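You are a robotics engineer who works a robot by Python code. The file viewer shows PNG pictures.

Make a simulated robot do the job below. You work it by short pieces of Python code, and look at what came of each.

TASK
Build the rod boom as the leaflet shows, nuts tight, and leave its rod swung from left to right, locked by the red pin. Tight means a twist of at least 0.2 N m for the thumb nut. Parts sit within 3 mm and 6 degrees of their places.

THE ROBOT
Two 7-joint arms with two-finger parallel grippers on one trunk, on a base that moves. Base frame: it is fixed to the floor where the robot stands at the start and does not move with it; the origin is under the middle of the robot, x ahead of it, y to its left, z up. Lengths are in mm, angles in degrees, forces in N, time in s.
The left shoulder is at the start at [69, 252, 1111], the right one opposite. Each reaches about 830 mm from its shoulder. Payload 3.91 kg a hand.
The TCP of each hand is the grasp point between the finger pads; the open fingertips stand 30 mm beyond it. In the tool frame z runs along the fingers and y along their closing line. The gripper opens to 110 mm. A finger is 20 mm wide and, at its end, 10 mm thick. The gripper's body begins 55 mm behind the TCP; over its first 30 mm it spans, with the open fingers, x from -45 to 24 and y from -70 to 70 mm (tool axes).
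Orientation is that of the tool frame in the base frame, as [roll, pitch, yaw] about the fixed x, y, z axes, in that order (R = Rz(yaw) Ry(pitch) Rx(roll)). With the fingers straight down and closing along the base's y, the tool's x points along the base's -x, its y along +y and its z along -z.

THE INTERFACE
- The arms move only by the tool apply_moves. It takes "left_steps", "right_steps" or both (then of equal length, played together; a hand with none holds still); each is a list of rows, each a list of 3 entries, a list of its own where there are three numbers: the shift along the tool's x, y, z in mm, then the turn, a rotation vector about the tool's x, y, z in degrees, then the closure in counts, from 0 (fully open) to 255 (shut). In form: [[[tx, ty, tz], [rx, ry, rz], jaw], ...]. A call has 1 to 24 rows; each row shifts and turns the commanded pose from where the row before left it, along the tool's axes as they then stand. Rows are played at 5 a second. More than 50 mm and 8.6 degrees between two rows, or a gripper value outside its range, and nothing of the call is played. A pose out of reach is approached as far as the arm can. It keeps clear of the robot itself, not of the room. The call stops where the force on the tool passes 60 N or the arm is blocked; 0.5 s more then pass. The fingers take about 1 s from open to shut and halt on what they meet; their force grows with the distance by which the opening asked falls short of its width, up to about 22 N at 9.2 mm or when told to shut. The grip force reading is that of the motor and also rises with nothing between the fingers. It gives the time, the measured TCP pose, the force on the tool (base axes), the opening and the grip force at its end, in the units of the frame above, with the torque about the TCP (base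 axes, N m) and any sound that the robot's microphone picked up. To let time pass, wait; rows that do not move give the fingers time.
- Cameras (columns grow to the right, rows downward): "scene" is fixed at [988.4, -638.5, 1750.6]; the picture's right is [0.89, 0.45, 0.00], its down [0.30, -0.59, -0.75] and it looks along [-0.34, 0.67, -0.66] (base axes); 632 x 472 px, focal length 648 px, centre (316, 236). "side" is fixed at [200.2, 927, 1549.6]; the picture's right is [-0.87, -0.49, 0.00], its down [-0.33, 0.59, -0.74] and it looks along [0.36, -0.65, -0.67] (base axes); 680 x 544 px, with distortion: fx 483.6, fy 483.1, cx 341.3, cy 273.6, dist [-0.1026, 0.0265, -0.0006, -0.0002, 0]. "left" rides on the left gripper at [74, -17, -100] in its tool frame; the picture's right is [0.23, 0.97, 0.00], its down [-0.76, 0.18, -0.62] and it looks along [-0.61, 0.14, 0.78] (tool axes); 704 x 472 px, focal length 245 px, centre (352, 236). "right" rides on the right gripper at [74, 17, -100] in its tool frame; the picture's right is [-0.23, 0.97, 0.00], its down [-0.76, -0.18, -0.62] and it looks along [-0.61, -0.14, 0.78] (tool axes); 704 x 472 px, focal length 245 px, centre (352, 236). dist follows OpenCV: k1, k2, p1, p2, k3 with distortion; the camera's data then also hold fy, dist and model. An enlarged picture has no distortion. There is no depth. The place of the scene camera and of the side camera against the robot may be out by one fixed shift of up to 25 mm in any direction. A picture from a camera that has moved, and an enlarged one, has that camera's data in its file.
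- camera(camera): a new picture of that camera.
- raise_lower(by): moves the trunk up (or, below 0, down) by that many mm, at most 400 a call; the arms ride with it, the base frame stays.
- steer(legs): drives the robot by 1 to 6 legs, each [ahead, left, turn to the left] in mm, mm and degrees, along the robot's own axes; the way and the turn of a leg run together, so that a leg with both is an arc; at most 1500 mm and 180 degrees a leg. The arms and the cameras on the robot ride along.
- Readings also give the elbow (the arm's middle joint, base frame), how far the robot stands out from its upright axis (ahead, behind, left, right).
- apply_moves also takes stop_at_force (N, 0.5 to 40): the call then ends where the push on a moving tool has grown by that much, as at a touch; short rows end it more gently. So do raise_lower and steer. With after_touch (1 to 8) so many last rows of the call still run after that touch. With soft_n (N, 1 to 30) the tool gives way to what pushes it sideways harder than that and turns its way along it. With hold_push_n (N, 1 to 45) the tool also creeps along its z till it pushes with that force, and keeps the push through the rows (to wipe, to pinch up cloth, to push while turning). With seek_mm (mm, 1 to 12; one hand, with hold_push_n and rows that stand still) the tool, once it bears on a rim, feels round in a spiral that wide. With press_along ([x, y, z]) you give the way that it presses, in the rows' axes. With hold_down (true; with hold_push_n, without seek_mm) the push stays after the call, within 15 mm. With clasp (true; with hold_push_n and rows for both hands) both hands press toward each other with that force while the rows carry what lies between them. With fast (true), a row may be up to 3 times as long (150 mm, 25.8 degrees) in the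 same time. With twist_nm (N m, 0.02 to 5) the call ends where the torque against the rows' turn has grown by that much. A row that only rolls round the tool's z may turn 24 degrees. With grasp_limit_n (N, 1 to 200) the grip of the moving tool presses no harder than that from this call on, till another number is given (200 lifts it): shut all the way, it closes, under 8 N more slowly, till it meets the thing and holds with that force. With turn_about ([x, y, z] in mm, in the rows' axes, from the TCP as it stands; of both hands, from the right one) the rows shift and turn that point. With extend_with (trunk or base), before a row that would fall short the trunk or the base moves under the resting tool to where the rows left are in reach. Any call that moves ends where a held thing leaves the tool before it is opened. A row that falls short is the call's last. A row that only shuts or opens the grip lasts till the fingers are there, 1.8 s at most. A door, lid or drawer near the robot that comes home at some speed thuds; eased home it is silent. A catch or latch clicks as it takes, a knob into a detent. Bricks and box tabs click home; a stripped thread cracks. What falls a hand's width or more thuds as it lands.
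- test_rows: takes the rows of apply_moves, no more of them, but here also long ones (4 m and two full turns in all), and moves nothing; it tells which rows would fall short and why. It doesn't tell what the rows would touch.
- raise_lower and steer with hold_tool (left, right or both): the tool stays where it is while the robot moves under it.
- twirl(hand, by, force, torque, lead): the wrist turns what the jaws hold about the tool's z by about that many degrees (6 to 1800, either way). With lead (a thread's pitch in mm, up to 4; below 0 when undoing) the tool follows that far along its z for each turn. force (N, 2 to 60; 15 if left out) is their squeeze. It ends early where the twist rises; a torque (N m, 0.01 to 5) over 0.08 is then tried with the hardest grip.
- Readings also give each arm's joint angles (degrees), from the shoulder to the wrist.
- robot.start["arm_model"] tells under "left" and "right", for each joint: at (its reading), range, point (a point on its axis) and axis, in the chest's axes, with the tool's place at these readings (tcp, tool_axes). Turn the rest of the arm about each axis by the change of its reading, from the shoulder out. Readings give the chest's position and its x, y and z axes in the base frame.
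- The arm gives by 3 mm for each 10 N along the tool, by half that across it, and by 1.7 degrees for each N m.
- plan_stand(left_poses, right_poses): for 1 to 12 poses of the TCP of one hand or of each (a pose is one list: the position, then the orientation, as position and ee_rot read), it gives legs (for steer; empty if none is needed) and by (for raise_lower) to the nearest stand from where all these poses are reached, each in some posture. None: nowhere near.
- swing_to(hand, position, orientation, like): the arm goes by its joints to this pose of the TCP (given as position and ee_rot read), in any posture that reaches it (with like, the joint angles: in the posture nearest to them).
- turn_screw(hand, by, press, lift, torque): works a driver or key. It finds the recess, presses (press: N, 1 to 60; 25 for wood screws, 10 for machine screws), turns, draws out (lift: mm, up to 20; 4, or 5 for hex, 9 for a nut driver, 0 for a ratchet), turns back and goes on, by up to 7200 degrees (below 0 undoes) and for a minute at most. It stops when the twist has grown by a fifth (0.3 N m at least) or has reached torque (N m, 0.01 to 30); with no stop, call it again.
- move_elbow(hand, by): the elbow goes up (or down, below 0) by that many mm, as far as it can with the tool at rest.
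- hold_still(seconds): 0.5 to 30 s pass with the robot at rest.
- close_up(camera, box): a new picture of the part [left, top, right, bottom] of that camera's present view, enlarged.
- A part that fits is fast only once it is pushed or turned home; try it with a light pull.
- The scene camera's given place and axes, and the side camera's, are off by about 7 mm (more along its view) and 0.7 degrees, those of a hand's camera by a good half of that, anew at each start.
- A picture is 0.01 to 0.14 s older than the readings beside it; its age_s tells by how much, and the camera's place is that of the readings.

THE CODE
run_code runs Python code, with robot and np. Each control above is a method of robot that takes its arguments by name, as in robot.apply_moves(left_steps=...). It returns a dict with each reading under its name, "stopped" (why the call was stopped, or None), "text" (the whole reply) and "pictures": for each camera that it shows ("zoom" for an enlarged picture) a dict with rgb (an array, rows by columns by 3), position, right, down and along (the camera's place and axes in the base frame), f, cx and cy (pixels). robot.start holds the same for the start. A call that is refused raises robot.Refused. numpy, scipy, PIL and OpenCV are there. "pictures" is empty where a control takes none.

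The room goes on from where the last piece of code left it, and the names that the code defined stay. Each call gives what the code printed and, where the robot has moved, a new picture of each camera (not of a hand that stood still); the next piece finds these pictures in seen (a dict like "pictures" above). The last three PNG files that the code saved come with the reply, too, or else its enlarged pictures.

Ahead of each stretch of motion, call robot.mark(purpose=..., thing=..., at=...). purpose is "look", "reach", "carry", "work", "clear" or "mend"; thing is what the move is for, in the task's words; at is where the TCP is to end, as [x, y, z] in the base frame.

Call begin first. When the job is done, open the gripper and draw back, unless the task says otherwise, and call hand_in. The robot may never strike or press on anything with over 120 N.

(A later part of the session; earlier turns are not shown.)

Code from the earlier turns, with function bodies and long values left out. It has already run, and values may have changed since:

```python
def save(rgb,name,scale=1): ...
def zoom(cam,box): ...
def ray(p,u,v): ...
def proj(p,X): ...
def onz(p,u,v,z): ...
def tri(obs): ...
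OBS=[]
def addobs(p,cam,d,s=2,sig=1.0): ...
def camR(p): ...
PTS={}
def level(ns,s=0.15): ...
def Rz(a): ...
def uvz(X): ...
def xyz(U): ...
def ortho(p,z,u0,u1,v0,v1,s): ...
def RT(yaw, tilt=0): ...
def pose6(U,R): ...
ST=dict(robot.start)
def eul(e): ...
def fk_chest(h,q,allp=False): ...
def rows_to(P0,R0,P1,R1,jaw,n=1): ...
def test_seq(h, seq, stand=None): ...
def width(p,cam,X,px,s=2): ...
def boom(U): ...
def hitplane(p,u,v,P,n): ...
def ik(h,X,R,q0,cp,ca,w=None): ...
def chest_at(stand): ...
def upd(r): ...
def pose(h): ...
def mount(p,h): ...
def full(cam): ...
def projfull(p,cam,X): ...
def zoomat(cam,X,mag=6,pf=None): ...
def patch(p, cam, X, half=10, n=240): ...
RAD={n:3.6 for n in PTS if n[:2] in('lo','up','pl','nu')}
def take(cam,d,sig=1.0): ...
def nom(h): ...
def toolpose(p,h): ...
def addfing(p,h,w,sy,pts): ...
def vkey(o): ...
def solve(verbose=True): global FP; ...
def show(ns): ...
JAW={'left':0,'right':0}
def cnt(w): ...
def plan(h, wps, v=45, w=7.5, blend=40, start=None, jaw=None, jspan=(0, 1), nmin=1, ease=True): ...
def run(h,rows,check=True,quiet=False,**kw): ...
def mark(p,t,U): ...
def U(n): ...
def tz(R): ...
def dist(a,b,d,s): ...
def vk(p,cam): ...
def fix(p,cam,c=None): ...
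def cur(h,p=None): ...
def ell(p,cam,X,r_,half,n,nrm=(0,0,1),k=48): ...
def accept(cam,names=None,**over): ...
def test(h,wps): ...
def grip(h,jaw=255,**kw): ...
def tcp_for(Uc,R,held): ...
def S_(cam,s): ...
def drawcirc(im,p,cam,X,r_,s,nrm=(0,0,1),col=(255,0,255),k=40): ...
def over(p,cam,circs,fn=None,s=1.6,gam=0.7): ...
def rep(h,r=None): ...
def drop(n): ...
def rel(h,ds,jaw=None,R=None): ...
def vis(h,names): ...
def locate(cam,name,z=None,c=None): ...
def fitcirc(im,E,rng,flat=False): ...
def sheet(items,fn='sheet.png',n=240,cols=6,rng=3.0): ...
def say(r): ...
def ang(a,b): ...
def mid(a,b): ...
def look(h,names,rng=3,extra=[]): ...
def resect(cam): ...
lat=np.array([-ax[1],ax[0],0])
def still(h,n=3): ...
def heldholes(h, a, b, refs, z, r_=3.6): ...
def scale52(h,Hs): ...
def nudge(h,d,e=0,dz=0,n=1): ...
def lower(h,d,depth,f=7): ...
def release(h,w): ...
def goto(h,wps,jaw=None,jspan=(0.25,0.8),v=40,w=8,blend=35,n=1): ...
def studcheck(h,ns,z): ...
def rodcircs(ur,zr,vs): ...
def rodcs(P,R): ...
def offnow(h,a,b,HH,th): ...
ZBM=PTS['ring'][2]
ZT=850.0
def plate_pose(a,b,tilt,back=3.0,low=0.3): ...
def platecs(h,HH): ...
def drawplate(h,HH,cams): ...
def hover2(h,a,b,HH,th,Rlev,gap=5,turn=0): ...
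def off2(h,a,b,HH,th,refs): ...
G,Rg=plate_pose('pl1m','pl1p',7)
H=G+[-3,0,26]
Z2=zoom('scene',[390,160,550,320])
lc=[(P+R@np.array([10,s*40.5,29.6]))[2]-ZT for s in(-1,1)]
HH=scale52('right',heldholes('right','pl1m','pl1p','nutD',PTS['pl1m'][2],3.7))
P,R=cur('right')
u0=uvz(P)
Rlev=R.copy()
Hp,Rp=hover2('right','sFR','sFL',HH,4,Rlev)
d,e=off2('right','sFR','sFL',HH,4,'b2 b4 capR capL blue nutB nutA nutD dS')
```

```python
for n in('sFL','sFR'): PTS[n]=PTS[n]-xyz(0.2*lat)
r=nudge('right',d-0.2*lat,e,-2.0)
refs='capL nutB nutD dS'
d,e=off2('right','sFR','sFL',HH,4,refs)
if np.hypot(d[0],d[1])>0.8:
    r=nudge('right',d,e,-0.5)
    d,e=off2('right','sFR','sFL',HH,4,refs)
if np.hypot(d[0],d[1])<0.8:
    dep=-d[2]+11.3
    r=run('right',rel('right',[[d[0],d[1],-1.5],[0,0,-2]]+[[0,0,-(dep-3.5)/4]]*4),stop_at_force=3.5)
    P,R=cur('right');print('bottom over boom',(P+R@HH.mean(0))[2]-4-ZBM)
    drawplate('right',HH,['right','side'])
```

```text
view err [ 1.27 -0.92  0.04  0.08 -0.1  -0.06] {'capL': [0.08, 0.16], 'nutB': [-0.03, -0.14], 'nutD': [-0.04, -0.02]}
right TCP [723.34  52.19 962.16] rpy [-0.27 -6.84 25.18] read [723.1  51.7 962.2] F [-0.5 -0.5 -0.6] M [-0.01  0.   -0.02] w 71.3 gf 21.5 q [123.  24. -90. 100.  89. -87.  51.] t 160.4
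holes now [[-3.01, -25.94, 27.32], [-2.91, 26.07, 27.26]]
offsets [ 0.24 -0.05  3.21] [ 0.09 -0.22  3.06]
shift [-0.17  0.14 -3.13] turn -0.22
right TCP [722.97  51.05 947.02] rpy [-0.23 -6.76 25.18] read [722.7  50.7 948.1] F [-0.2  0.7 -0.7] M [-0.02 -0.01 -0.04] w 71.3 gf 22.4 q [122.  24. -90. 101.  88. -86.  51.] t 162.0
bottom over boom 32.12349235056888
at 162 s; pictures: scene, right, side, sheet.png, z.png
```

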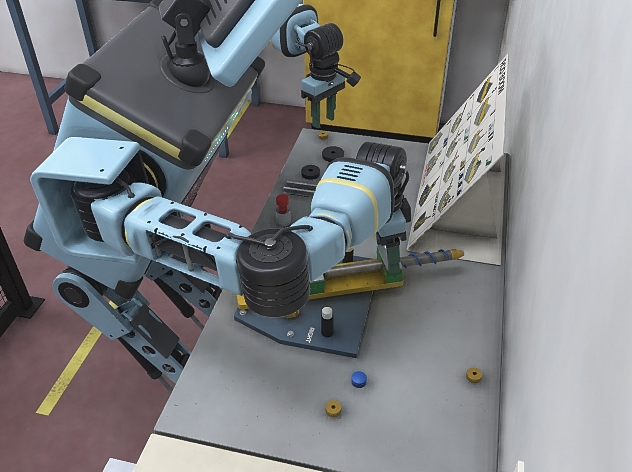

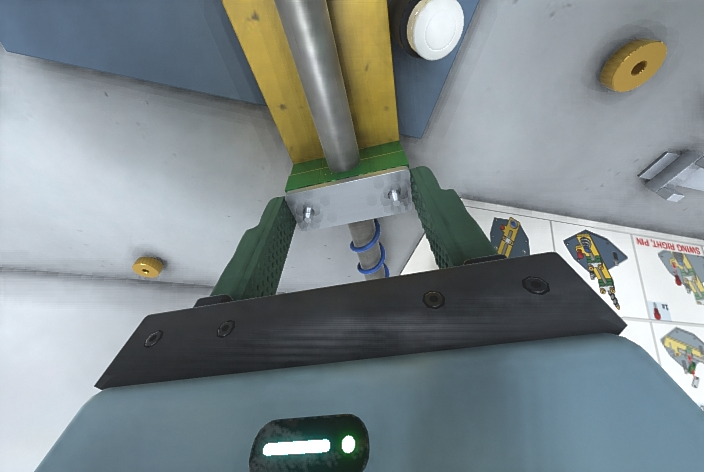

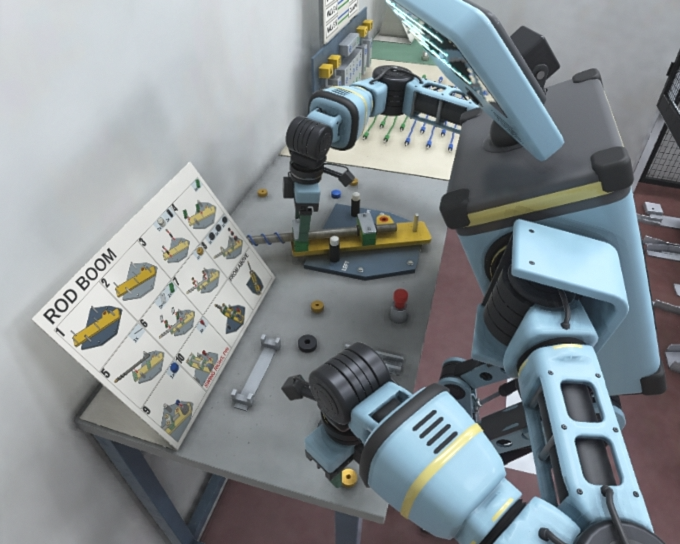

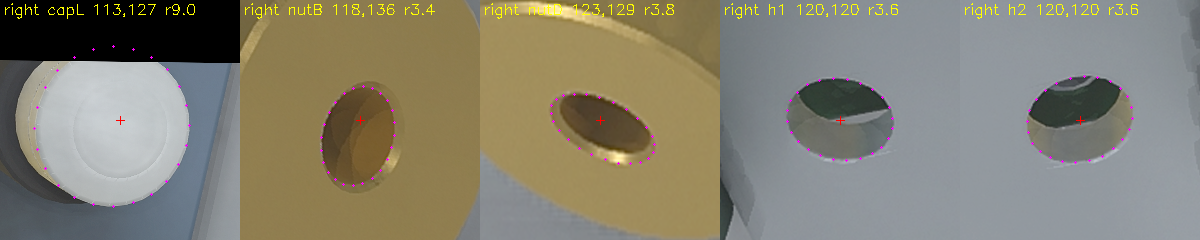

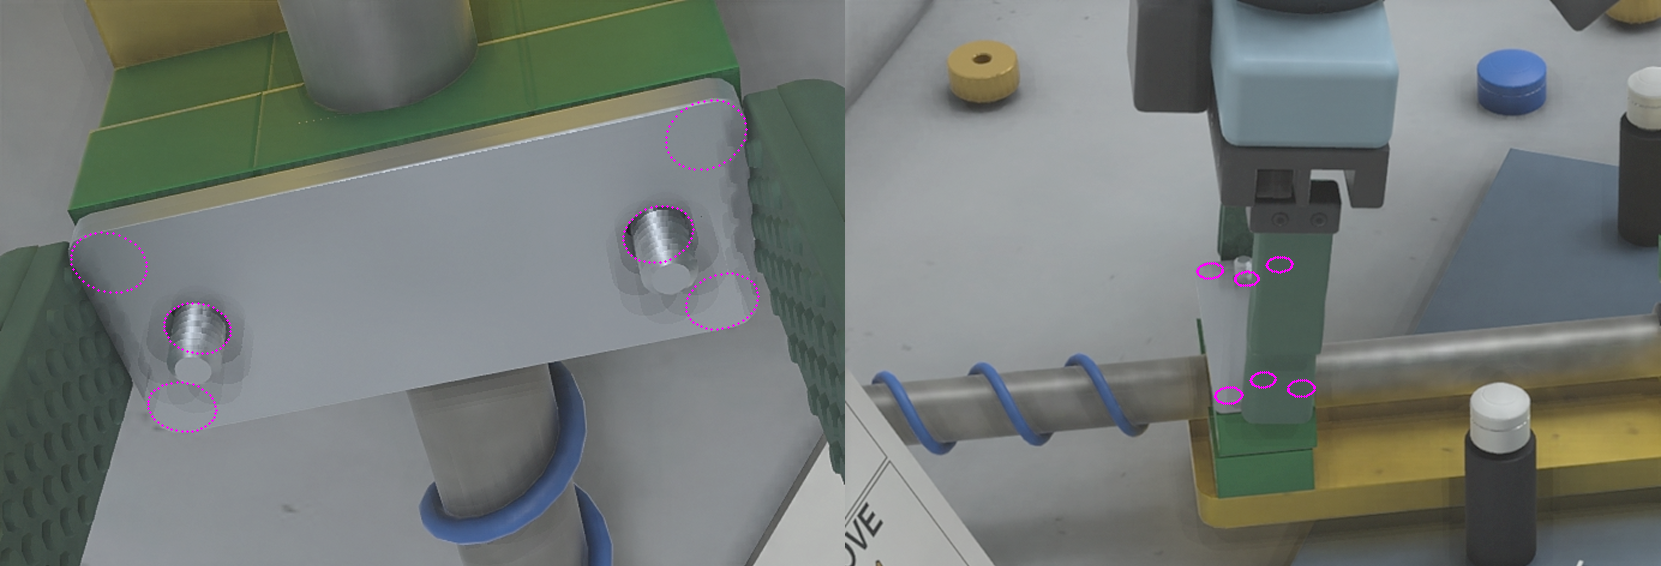

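```python
P,R=cur('right');u0=uvz(P)
Rg=RT(30);G=U('nutA');G[2]=ZT+3.5+29.6;H=G+[0,0,28]
mark('reach','thumb nut',G)
release('right',81)
r=goto('right',[(u0+[0,0,42],R),(H+[0,15,62],Rg),(H,Rg)],v=38,blend=30,jaw=cnt(40))
for n in('nutA','nutB','nutC','nutD'): RAD[n]=3.85
look('right','nutA blue capR b4 nutD')
Z=zoomat('right',PTS['nutA'],6);Z2=zoomat('side',xyz([660,20,900]),5);over(Z,'right',[(PTS['nutA'],13.2),(PTS['nutA']-[0,0,12],13.2),(PTS['nutA']-[0,0,14.8],8)],'z.png');save(Z2['rgb'],'z2.png',1.8)
```

```text
right TCP [ 691.28 -264.25  909.14] rpy [ 0.06  0.07 30.22] read [ 690.2 -264.8  910.2] F [ 0.1 -0.9 -0.1] M [-0.02  0.    0.02] w 40.4 gf 0.1 q [118.  68. -92. 108.  89. -88.  10.] t 165.4
view err [ 0.79 -0.55  0.38  0.01  0.    0.01] {'nutA': [0.01, -0.01], 'b4': [-0.0, 0.01]}
right TCP [ 691.14 -263.91  909.08] rpy [ 0.08  0.04 30.23] read [ 690.2 -264.8  910.2] F [ 0.1 -0.9 -0.1] M [-0.02  0.    0.02] w 40.4 gf 0.1 q [118.  68. -92. 108.  89. -88.  10.] t 165.4
at 165 s; pictures: scene, right, side, sheet.png, z.png, z2.png
```

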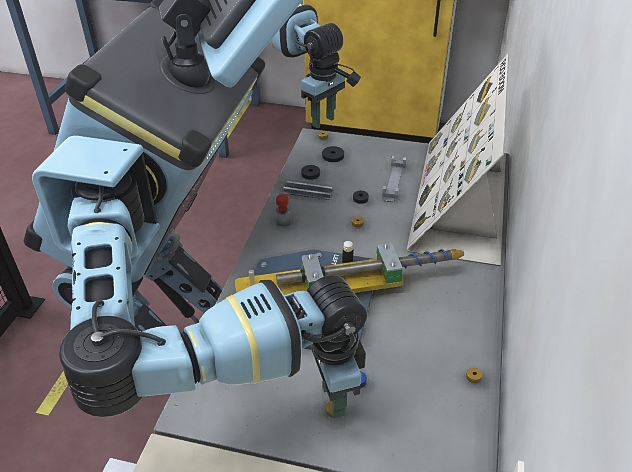

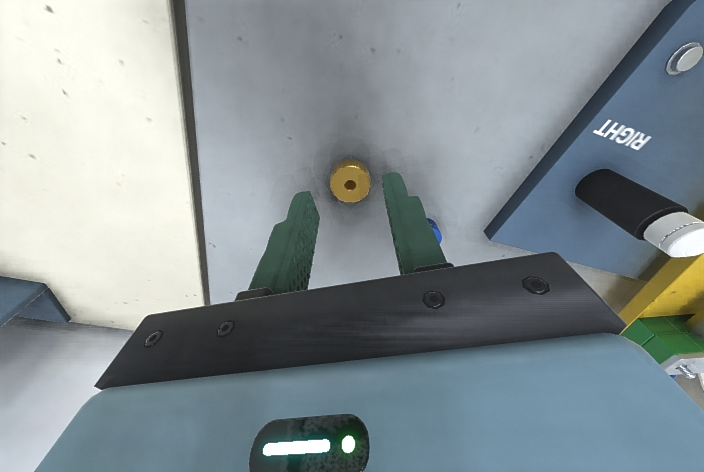

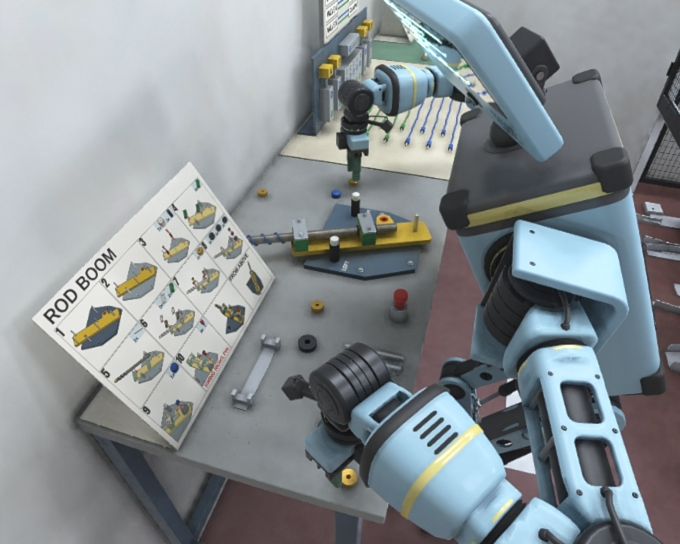

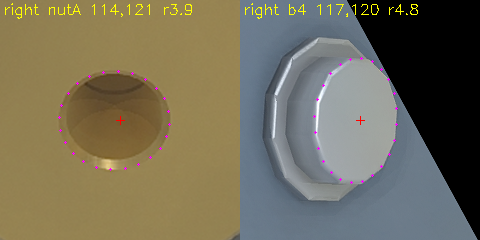

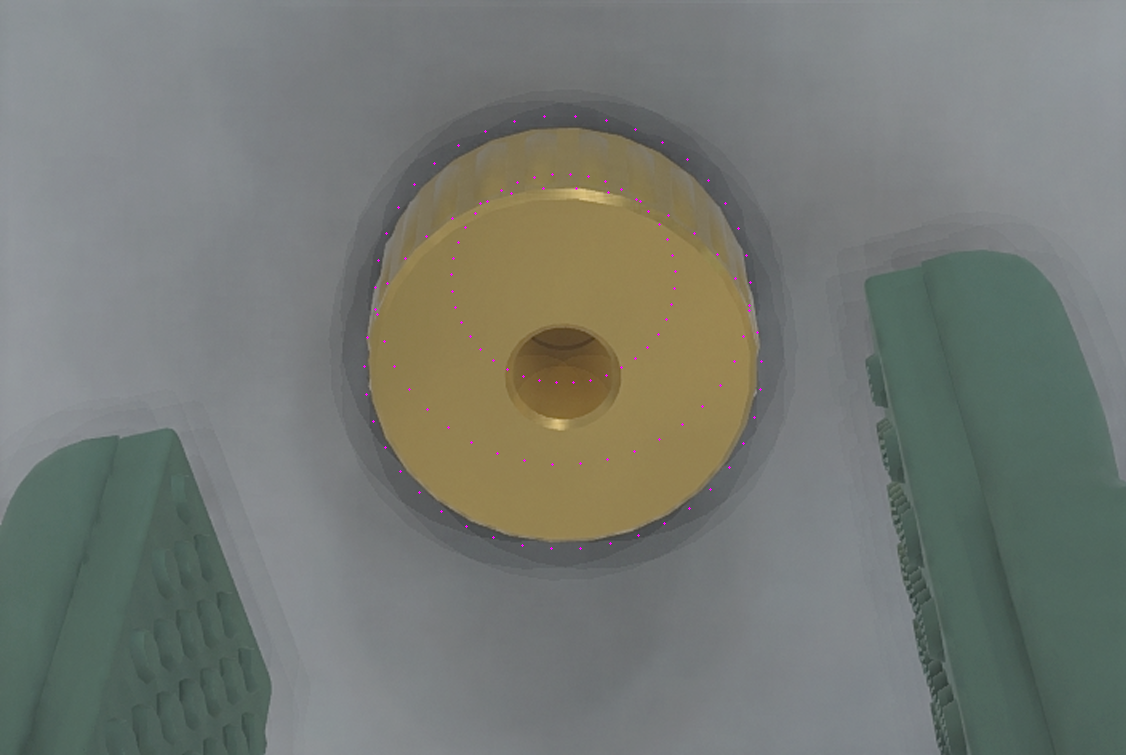

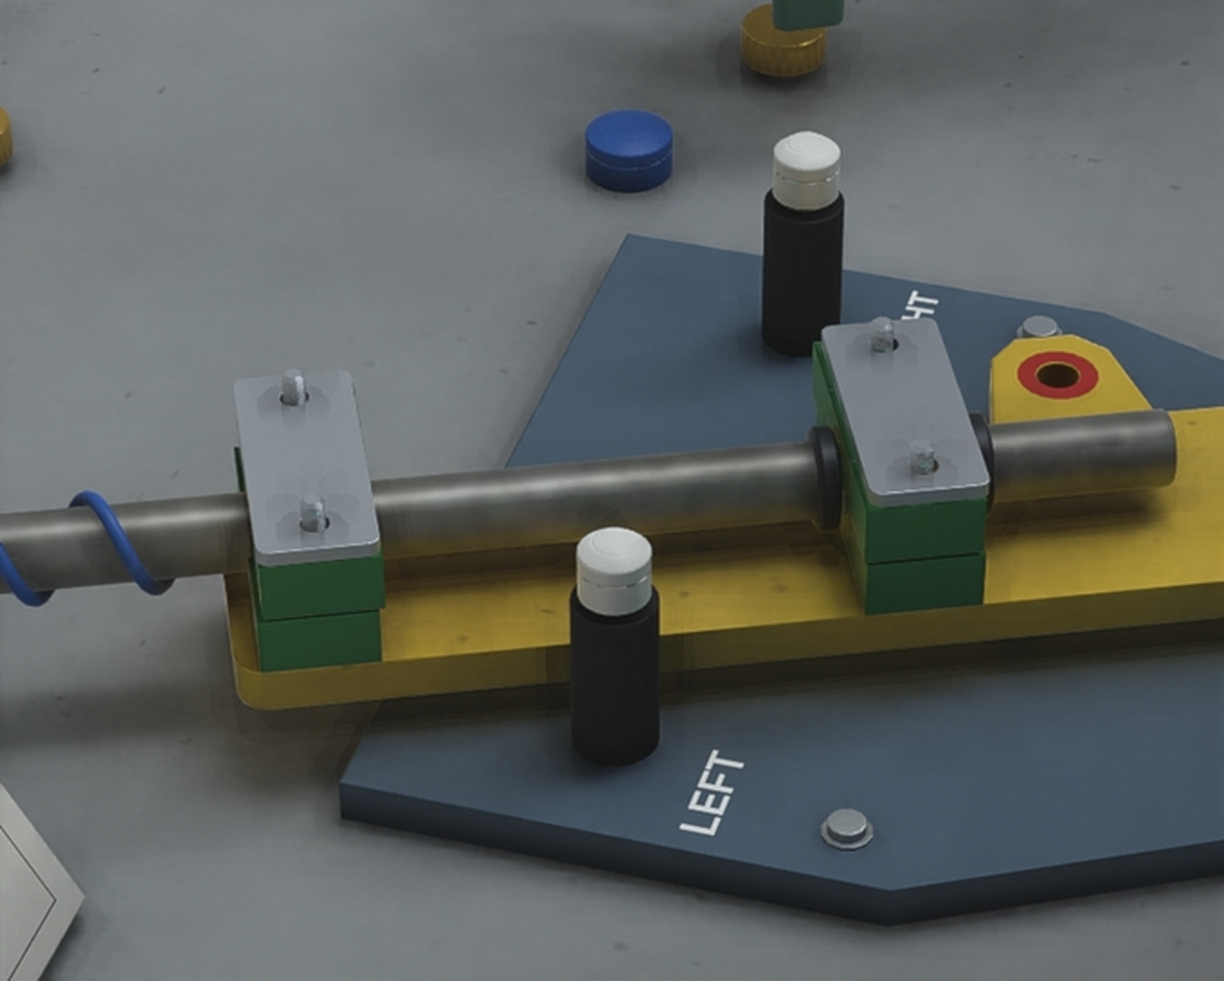

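```python
def pickround(h,name,G,Rg,refs,xoff=0.0,tol=0.5,jaw=None):
    r=run(h,plan(h,[(G,Rg)],v=8,jaw=jaw),stop_at_force=5)
    assert not r['stopped']
    look(h,name+' '+refs)
    P,R=cur(h);o=R.T@(locate(h,name)-P);print(name,'in tool',o.round(2))
    rows=[[[float(o[0]-xoff),float(o[1]),0],[0,0,0],JAW[h]]] if abs(o[0]-xoff)>tol else []
    r=run(h,rows+[[[0,0,0],[0,0,0],255]],check=False)
    P,R=cur(h);PTS['held']=P+R@np.array([xoff if rows else o[0],0,o[2]]);RAD['held']=RAD[name]
    it=vis(h,refs.split());sheet(it+[(h,'held')],rng=3)
    if it: accept(h,refs);resect(h)
    P,R=cur(h);HT=R.T@(locate(h,'held',z=PTS[name][2])-P);print('held top in tool',HT.round(2));return HT
G[2]=ZT+4+29.6
HT=pickround('right','nutA',G,Rg,'b4 capR',jaw=cnt(36))
```

```text
right TCP [ 691.44 -262.32  882.79] rpy [ 0.06  0.11 29.79] read [ 690.  -263.3  885. ] F [-0.5  0.2  0.8] M [ 0.03  0.02 -0.01] w 35.6 gf 0.2 q [115.  68. -93. 108.  87. -85.  10.] t 167.0
view err [ 0.37 -0.56 -0.06  0.01  0.    0.  ] {'nutA': [0.0, -0.01]}
right TCP [ 691.15 -262.53  882.95] rpy [ 0.08  0.09 29.8 ] read [ 690.  -263.3  885. ] F [-0.5  0.2  0.8] M [ 0.03  0.02 -0.01] w 35.6 gf 0.2 q [115.  68. -93. 108.  87. -85.  10.] t 167.0
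nutA in tool [ 0.9  -0.32 18.17]
right TCP [ 691.39 -262.19  882.88] rpy [ 0.05  0.11 29.79] read [ 690.  -263.2  885. ] F [-0.1 -1.1  0.3] M [-0.05 -0.02  0.  ] w 24.8 gf 21.7 q [115.  68. -93. 108.  87. -85.  10.] t 167.6
held top in tool [ 0.84  0.14 18.1 ]
at 168 s; pictures: scene, right, side, sheet.png
```

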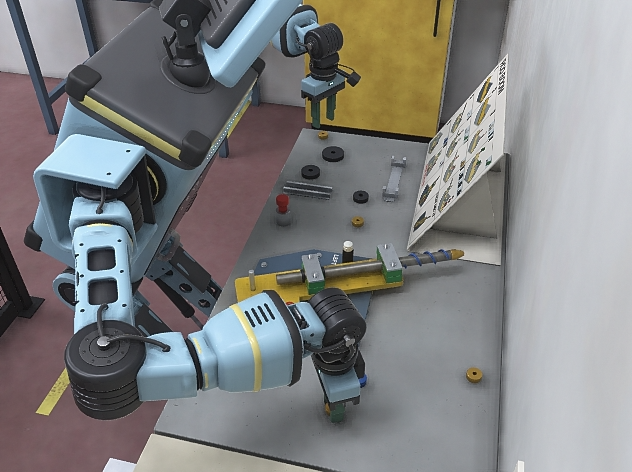

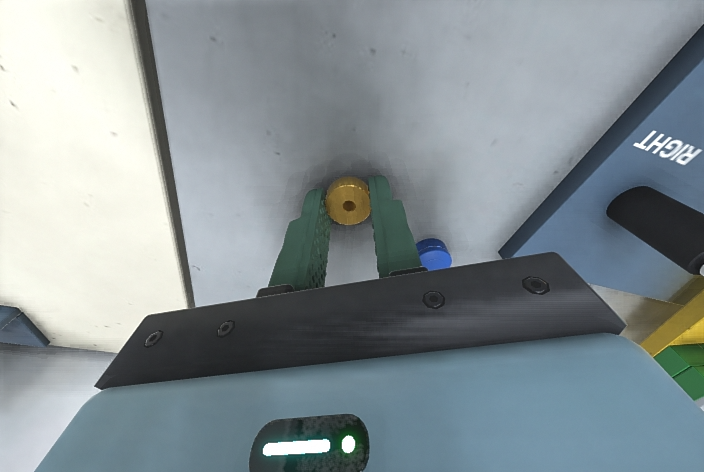

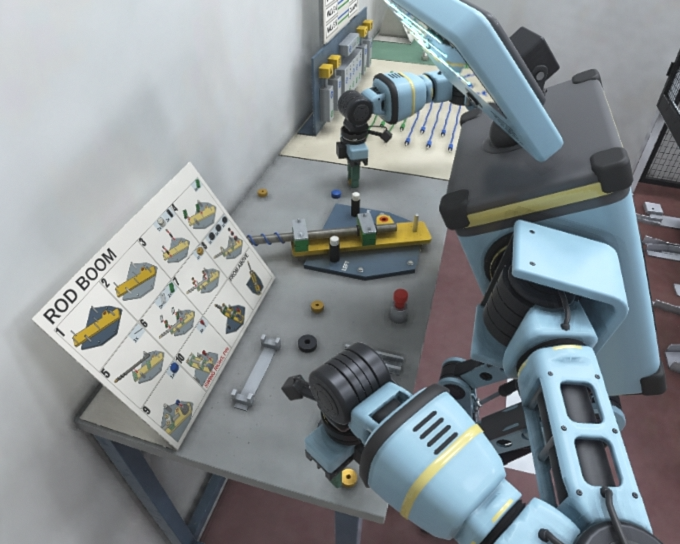

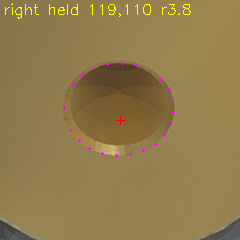

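```python
def off1(h,stud,HT,ht,refs,rad=3.85):
    P,R=cur(h);PTS['held']=P+R@HT;RAD['held']=rad
    look(h,refs,extra=[(h,'held')])
    P,R=cur(h);X=locate(h,'held',z=(P+R@HT)[2]);t=R.T@(X-P);b=uvz(X+R[:,2]*ht);d=U(stud)-b
    print('held',t.round(2),'shift',d.round(2));return d
P,R=cur('right');u0=uvz(P);Rp=RT(60);Hp=tcp_for(U('sFR')+[0,0,4.5+14.8],Rp,HT)
mark('carry','thumb nut to the far right stud',Hp+[0,0,-6])
r=goto('right',[(u0+[3,15,100],RT(35)),(Hp+[0,-8,22],Rp),(Hp,Rp)],v=36,blend=30,n=2)
REFS='sFL sFR sNL sNR ring b1 b2 b4 capR capL blue nutB nutD dS dM'
d=off1('right','sFR',HT,14.8,REFS.replace('sFR ',''))
```

```text
right TCP [736.96  31.82 967.1 ] rpy [-0.42  0.05 60.34] read [737.   32.1 966.4] F [ 0.8  0.3 -0.6] M [ 0.03 -0.03  0.  ] w 24.8 gf 21.9 q [124.  23. -89.  93.  94. -92.   9.] t 170.8
  STOP None {'right_mean force': [-0.04, 0.2, -0.39]}
view err [ 0.66 -0.04  1.58  0.04 -0.08 -0.02] {'b2': [-0.1, -0.22], 'capL': [0.25, 0.34], 'nutB': [-0.05, 0.01], 'nutD': [0.01, -0.02]}
right TCP [737.75  32.58 966.17] rpy [-0.45  0.09 60.32] read [737.   32.1 966.4] F [ 0.8  0.3 -0.6] M [ 0.03 -0.03  0.  ] w 24.8 gf 21.9 q [124.  23. -89.  93.  94. -92.   9.] t 170.8
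held [ 0.82  0.2  18.1 ] shift [ 2.46 -0.5  -4.98]
at 171 s; pictures: scene, right, side, sheet.png
```

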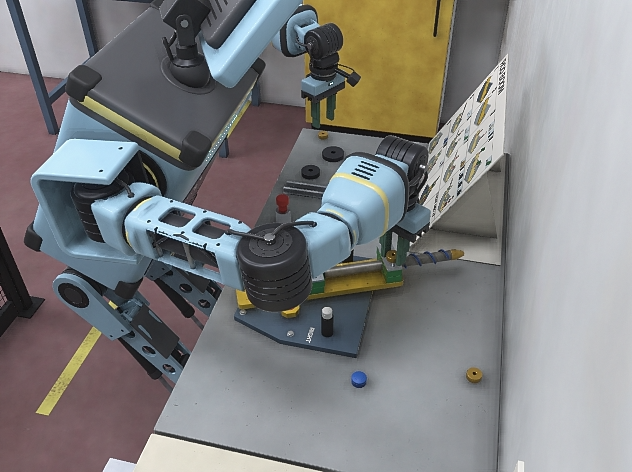

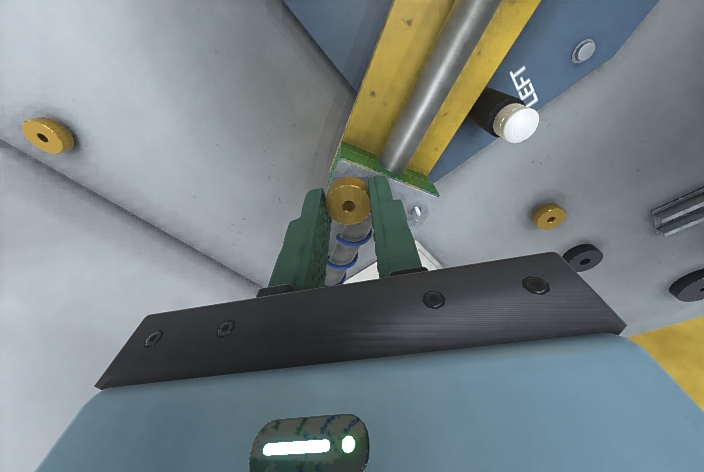

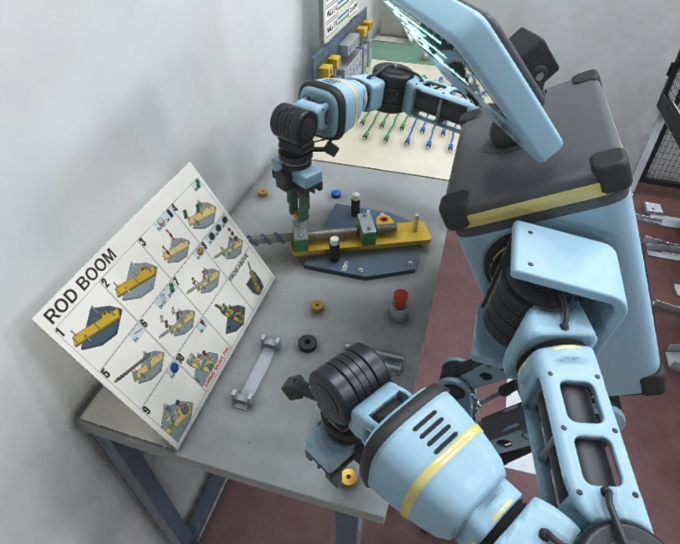

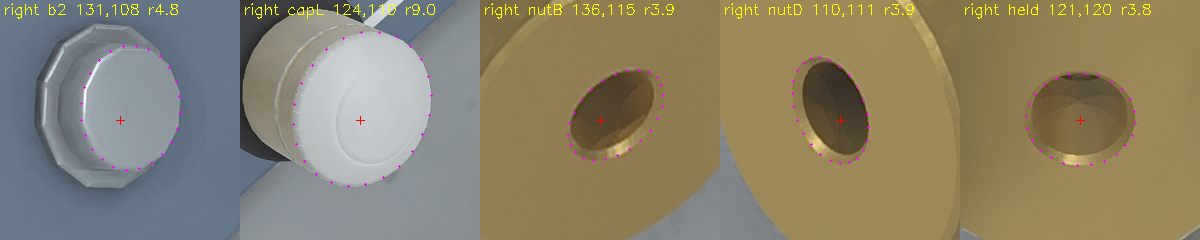

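```python
def retri(n):
    ob=[o for o in OBS if o['name']==n];X,e_=tri([(fix(o['p'],o['cam']),o['u'],o['v']) for o in ob]);print(n,uvz(X-PTS[n]).round(2),np.round(e_,2));return X
retri('capL');retri('capR')
r=nudge('right',d,0,-2.0)
_vis=vis
def vis(h,names): return _vis(h,[n for n in names if not n.startswith('!')])+[(h,n[1:]) for n in names if n.startswith('!')]
def look(h,names,rng=3,extra=[]):
    sheet(vis(h,names.split())+extra,rng=rng);accept(h,names.replace('!',''));resect(h);rep(h)
d=off1('right','sFR',HT,14.8,'!sFL b2 nutB nutD dS')
```

```text
capL [-0.06 -0.06 -0.5 ] [0.07 0.1  0.06 0.11]
capR [ 0.07 -0.26 -0.2 ] [0.02 0.07 0.05 0.03]
view err [ 1.56 -0.28  0.9   0.   -0.09 -0.  ] {'b2': [0.03, -0.02], 'nutB': [-0.09, 0.04], 'nutD': [-0.0, 0.02], 'sFL': [0.07, -0.05]}
right TCP [739.83  31.78 964.76] rpy [-0.26  0.11 60.21] read [739.3  30.3 964.4] F [-0.9 -0.2 -0.4] M [-0.01  0.03 -0.01] w 24.8 gf 21.5 q [123.  23. -89.  92.  94. -92.   9.] t 171.3
held [ 0.83  0.25 18.1 ] shift [ 0.55  0.23 -3.57]
at 171 s; pictures: scene, side, sheet.png
```

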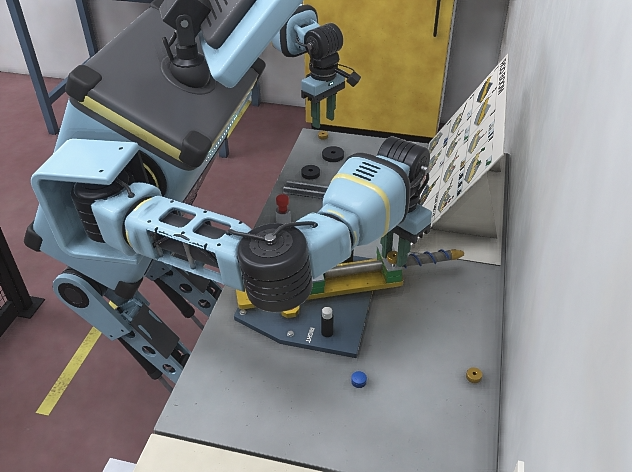

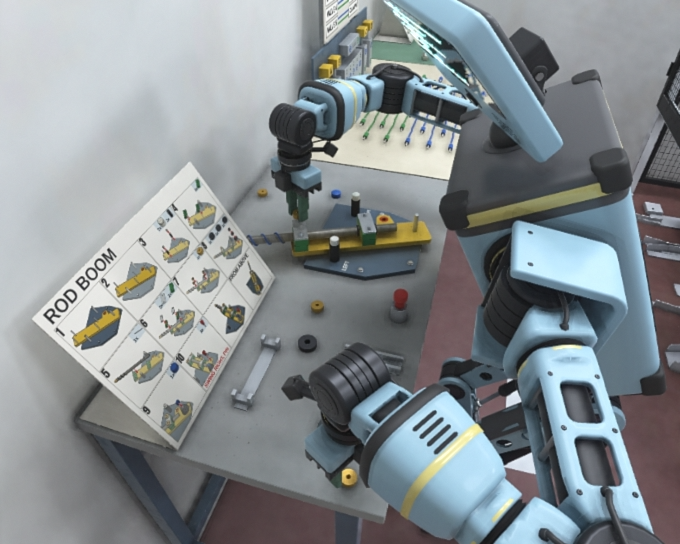

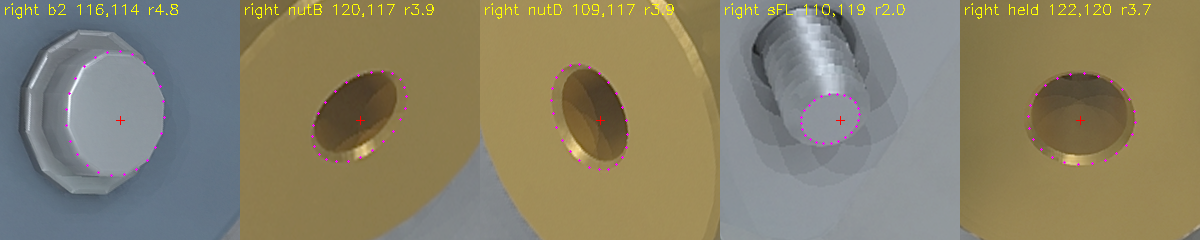

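```python
import inspect
print(JAW, d, HT)
print({k:np.round(U(k),1).tolist() for k in PTS})
```

```text
{'left': 158, 'right': 255} [ 0.54503558  0.23412604 -3.56782679] [ 0.84244799  0.14084968 18.0960786 ]
{'b1': [479.3, 33.9, 865.5], 'b2': [580.4, 86.9, 865.8], 'b4': [580.6, -129.2, 865.7], 'blue': [719.6, -194.4, 863.5], 'cFL': [705.0, 104.0, 862.1], 'cFR': [705.4, -145.4, 861.9], 'cML': [565.7, 103.7, 862.1], 'cNL': [466.1, 48.8, 861.7], 'cNR': [465.9, -110.7, 861.9], 'dL': [524.8, 467.3, 861.8], 'dM': [488.7, 379.0, 861.9], 'dS': [625.8, 309.2, 861.8], 'loAf': [586.7, 217.7, 866.1], 'loAn': [534.7, 215.6, 866.0], 'loBm': [625.3, 490.1, 866.0], 'loBp': [610.7, 540.0, 866.0], 'nutA': [690.5, -263.2, 864.8], 'nutB': [637.1, 215.3, 864.8], 'nutC': [481.0, 542.2, 864.8], 'nutD': [909.2, -142.4, 864.8], 'pL': [644.6, 69.7, 917.6], 'pR': [644.6, -111.3, 917.4], 'pin': [475.3, 189.6, 916.0], 'pl2m': [915.8, -98.4, 853.8], 'pl2p': [915.2, -46.4, 853.8], 'pv': [487.7, -57.3, 931.6], 'ring': [566.6, -82.4, 884.1], 'sFL': [717.8, 78.5, 928.3], 'sFR': [739.8, 31.3, 928.3], 'sNL': [581.7, 15.1, 928.1], 'sNR': [603.7, -32.0, 928.2], 'slA': [556.6, 371.5, 894.8], 'slB': [901.5, 6.0, 894.7], 'tip': [691.5, 197.2, 875.9], 'upAf': [635.0, -259.2, 866.1], 'upAn': [583.1, -262.5, 866.0], 'upBm': [637.2, 363.4, 866.0], 'upBp': [637.1, 415.4, 866.0], 'wc1': [747.5, 92.6, 863.0], 'wc2': [774.9, 11.2, 863.4], 'pl1p': [905.4, 99.2, 853.9], 'pl1m': [905.4, 47.2, 853.8], 'top': [644.6, -109.7, 962.7], 'held': [739.6, 30.2, 947.1], 'h1': [741.1, 30.8, 935.7], 'h2': [718.9, 77.8, 935.6], 'rtip': [691.0, 197.4, 921.1], 'capL': [644.6, 69.7, 922.8], 'capR': [644.6, -111.3, 922.6]}
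at 171 s; pictures: none, as the robot has not moved
```

```python
rep('right');rep('left')
X=PTS['sFR']
ims=[]
for cam,mag in [('right',4),('scene',6),('side',6)]:
    p=zoomat(cam,X,mag); save(p['rgb'],f'z_{cam}.png',1)
print(robot.start['text'][:3000])
```

```text
right TCP [739.83  31.78 964.76] rpy [-0.26  0.11 60.21] read [739.3  30.3 964.4] F [-0.9 -0.2 -0.4] M [-0.01  0.03 -0.01] w 24.8 gf 21.5 q [123.  23. -89.  92.  94. -92.   9.] t 171.3
left TCP [482.08 545.14 924.55] rpy [  0.39   0.14 150.14] read [479.3 545.7 924.5] F [-0.1 -0.2  0.1] M [ 0.02 -0.    0.02] w 41.9 gf 0.0 q [124. 109. -94. 142. -90.  92.   3.] t 171.3
time_s: 0.0
left_position: [373.4, 370.8, 1134.8]
left_ee_rot: [-180.0, 0.0, -179.9]
left_ft_force: [-0.7, -0.1, 0.3]
left_moment: [0.02, 0.0, 0.01]
left_grip_width: 109.9
left_grasp_force: 0.1
left_joint angles: [11.9, 112.8, 44.7, 116.3, -58.3, 101.7, -138.1]
left_elbow: [134.0, 552.1, 1244.4]
right_position: [364.7, 6.2, 1189.2]
right_ee_rot: [-180.0, -0.1, -180.0]
right_ft_force: [-0.3, 0.3, 0.6]
right_moment: [0.0, 0.03, -0.02]
right_grip_width: 110.2
right_grasp_force: 0.1
right_joint angles: [138.9, 7.4, -63.5, 95.3, 114.8, -115.2, 98.3]
right_elbow: [377.8, -268.6, 1235.5]
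trunk travel left (down, up): [-375.0, 139.0]
robot x, y, heading: [0.4, -2.7, -0.0]
stands out: [450.0, 300.0, 628.0, 333.0]
chest position: [50.8, 0.7, 1120.4]
chest axes: [[0.8749, 0.0, -0.4843], [0.0, 1.0, 0.0], [0.4843, 0.0, 0.8749]]
at 171 s; pictures: z_right.png, z_scene.png, z_side.png
```

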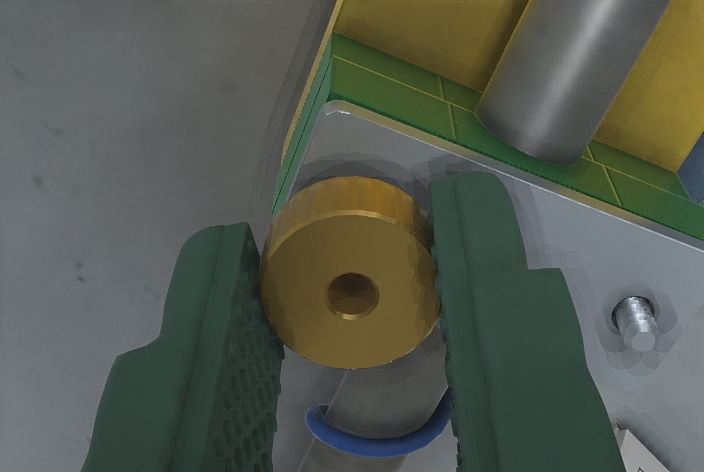

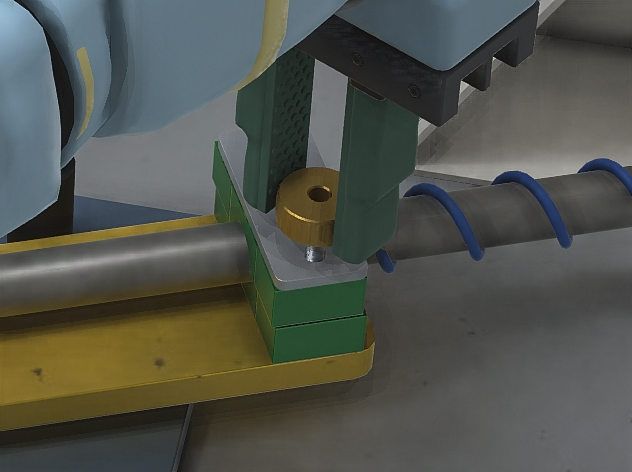

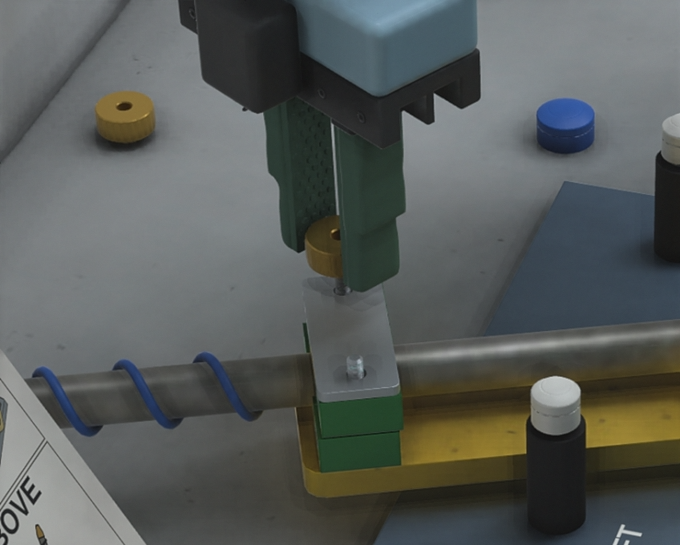

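```python
print([j['range'] for j in robot.start['arm_model']['right']['joints']] if 'joints' in robot.start['arm_model']['right'] else robot.start['arm_model']['right'])
h='right'
mark('carry','thumb nut onto far right stud',[740.3,32,958.5])
r=run(h,rel(h,[[d[0],d[1],-2],[0,0,-2],[0,0,-2],[0,0,-2]]),stop_at_force=5)
print(r['text'][:600])
look(h,'sFL capL capR ring sNR sNL blue nutD')
P,R=cur(h);print('nut bottom z',uvz(P+R@HT)[2]-14.8)
for cam,mag in [('scene',6),('right',4)]:
    p=zoomat(cam,X,mag); save(p['rgb'],f'z_{cam}.png',1)
```

```text
{'at': [138.92, 7.37, -63.51, 95.3, 114.78, -115.17, 98.27], 'range': [[-66.0, 170.0], [-23.0, 147.0], [-147.0, 147.0], [2.0, 144.0], [-164.0, 164.0], [-115.0, 115.0], [-172.0, 172.0]], 'point': [[20.0, -182.0, 0.0], [20.0, -252.0, 0.0], [85.1, -264.8, 74.6], [229.0, -268.1, 260.2], [216.3, -181.4, 314.0], [149.5, 5.7, 378.5], [176.1, 5.7, 330.4]], 'axis': [[0.0, -1.0, 0.0], [0.7538, 0.0, -0.6571], [0.6516, -0.1283, 0.7476], [-0.7123, -0.4424, 0.5449], [-0.3199, 0.8956, 0.309], [0.8658, 0.1439, 0.4793], [0.4843, 0.0, -0.8749]], 'slides': [False, False, False, False, False, False, False], 'tcp': [241.5, 5.7, 212.3], 'tool_axes': [[-0.8749, 0.0, -0.4843], [-0.0001, 1.0, 0.0], [0.4843, 0.0, -0.8749]]}
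right TCP [738.89  31.86 957.56] rpy [-0.37  0.03 60.18] read [739.6  30.9 958.3] F [-0.1 -0.3  4.3] M [-0.01  0.04 -0.03] w 24.5 gf 22.2 q [123.  23. -89.  92.  94. -92.   9.] t 172.4
time_s: 172.4
left_position: [340.9, 641.1, 924.7]
left_ee_rot: [179.6, 0.0, -16.5]
left_ft_force: [-0.1, 0.2, -0.3]
left_moment: [-0.03, 0.02, 0.0]
left_grip_width: 41.9
left_grasp_force: 0.1
left_joint angles: [124.4, 109.1, -94.2, 142.0, -89.8, 92.2, 3.4]
left_elbow: [42.3, 718.4, 1104.4]
right_position: [712.7, 200.0, 958.3]
right_ee_rot: [-179.7, 0.1, -106.5]
right_ft_force: [0.0, -0.3, 4.3]
right_moment: [-0.02, 0.04, -0.03]
right_grip_width: 24.5
right_grasp_force: 22.2
right_joint angles: [122.8, 23.1, -89.4, 92.4, 93.5, -92.0, 8.9]
right_elbow: [639.8, -100.4, 1131.8]
right joints all
view err [0.19 0.9  0.81 0.03 0.01 0.09] {'sFL': [-0.29, -0.34], 'capL': [0.26, 0.25], 'nutD': [0.01, 0.02]}
right TCP [740.05  32.43 958.09] rpy [-0.27  0.01 60.14] read [739.6  30.9 958.3] F [-0.1 -0.3  4.3] M [-0.01  0.04 -0.03] w 24.5 gf 22.2 q [123.  23. -89.  92.  94. -92.   9.] t 172.4
nut bottom z 925.1978009233233
at 172 s; pictures: scene, right, side, sheet.png, z_scene.png, z_right.png
```

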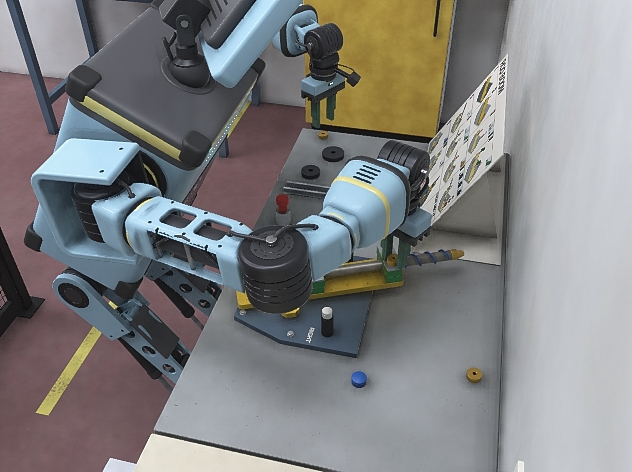

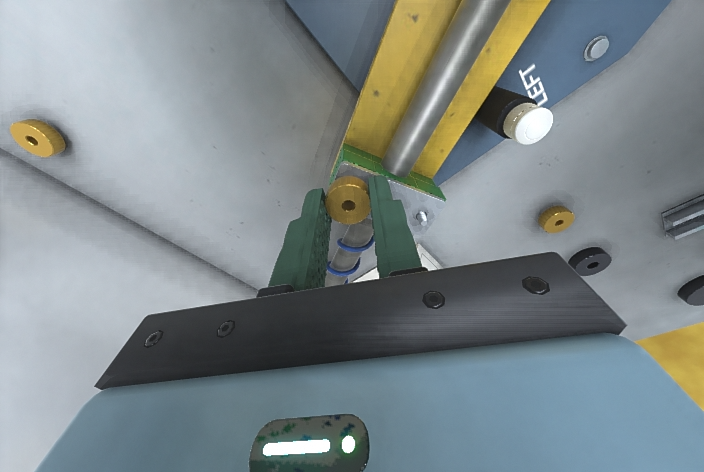

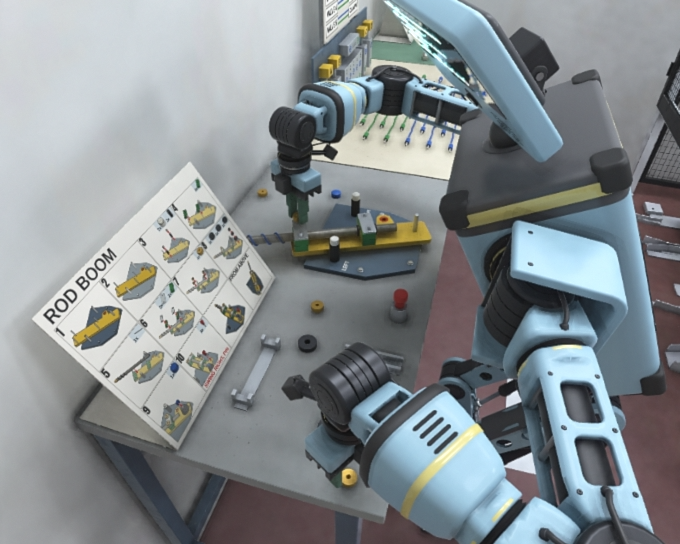

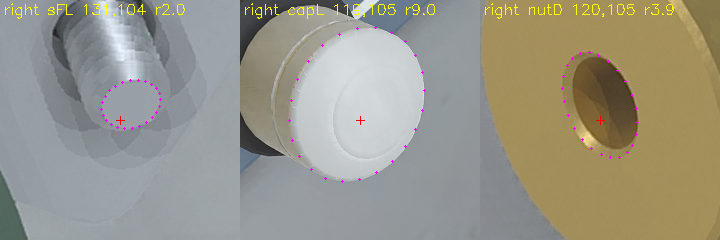

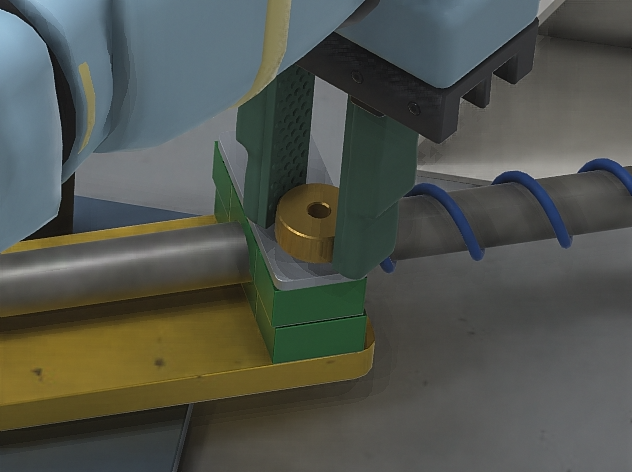

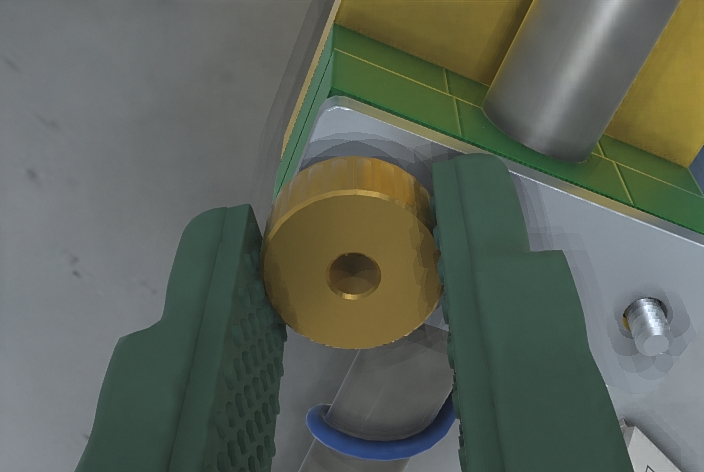

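```python
mark('work','tighten thumb nut',[740.1,32.2,954])
r=upd(robot.twirl(hand='right',by=1800,lead=1.0,torque=0.35))
print(r['stopped']);print({k:v for k,v in r.items() if k not in robot.start and k!='text'})
print(r['text'][-900:])
rep('right')
for cam,mag in [('scene',6),('right',4)]:
    p=zoomat(cam,X,mag); save(p['rgb'],f'z_{cam}.png',1)
```

```text
None
{'left_mean force': [0.13, -0.2, -0.1], 'right_mean force': [-0.11, -0.02, -0.1], 'fingers rolled': 1220.0, 'strokes': 8}
24.5]
left_ee_rot: [179.6, 0.0, -16.5]
left_ft_force: [0.4, 0.2, 0.4]
left_mean force: [0.13, -0.2, -0.1]
left_moment: [0.04, 0.01, 0.0]
left_grip_width: 41.9
left_grasp_force: 0.0
left_joint angles: [124.4, 109.1, -94.2, 142.0, -89.8, 92.2, 3.4]
left_elbow: [42.3, 718.4, 1104.4]
right_position: [713.3, 199.1, 954.1]
right_ee_rot: [-179.6, 0.5, 112.6]
right_ft_force: [-0.2, -1.0, -0.3]
right_mean force: [-0.11, -0.02, -0.1]
right_moment: [-0.01, 0.04, 0.0]
right_grip_width: 39.8
right_grasp_force: 0.1
right_joint angles: [100.5, 17.0, -59.4, 91.9, 71.7, -115.2, 146.6]
right_elbow: [631.9, -69.1, 1026.1]
trunk travel left (down, up): [-378.0, 137.0]
robot x, y, heading: [187.8, 156.5, 13.0]
stands out: [582.0, 299.0, 644.0, 399.0]
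chest position: [235.9, 171.5, 1123.6]
chest axes: [[0.8541, 0.1981, -0.481], [-0.226, 0.9741, 0.0], [0.4685, 0.1087, 0.8767]]
fingers rolled: 1220.0
strokes: 8
right TCP [740.21  31.46 954.43] rpy [ -0.41  -0.56 -80.61] read [740.   29.9 954.1] F [-0.4 -0.9 -0.3] M [-0.    0.04  0.  ] w 39.8 gf 0.1 q [ 100.   17.  -59.   92.   72. -115.  147.] t 238.6
at 239 s; pictures: scene, right, side, z_scene.png, z_right.png
```

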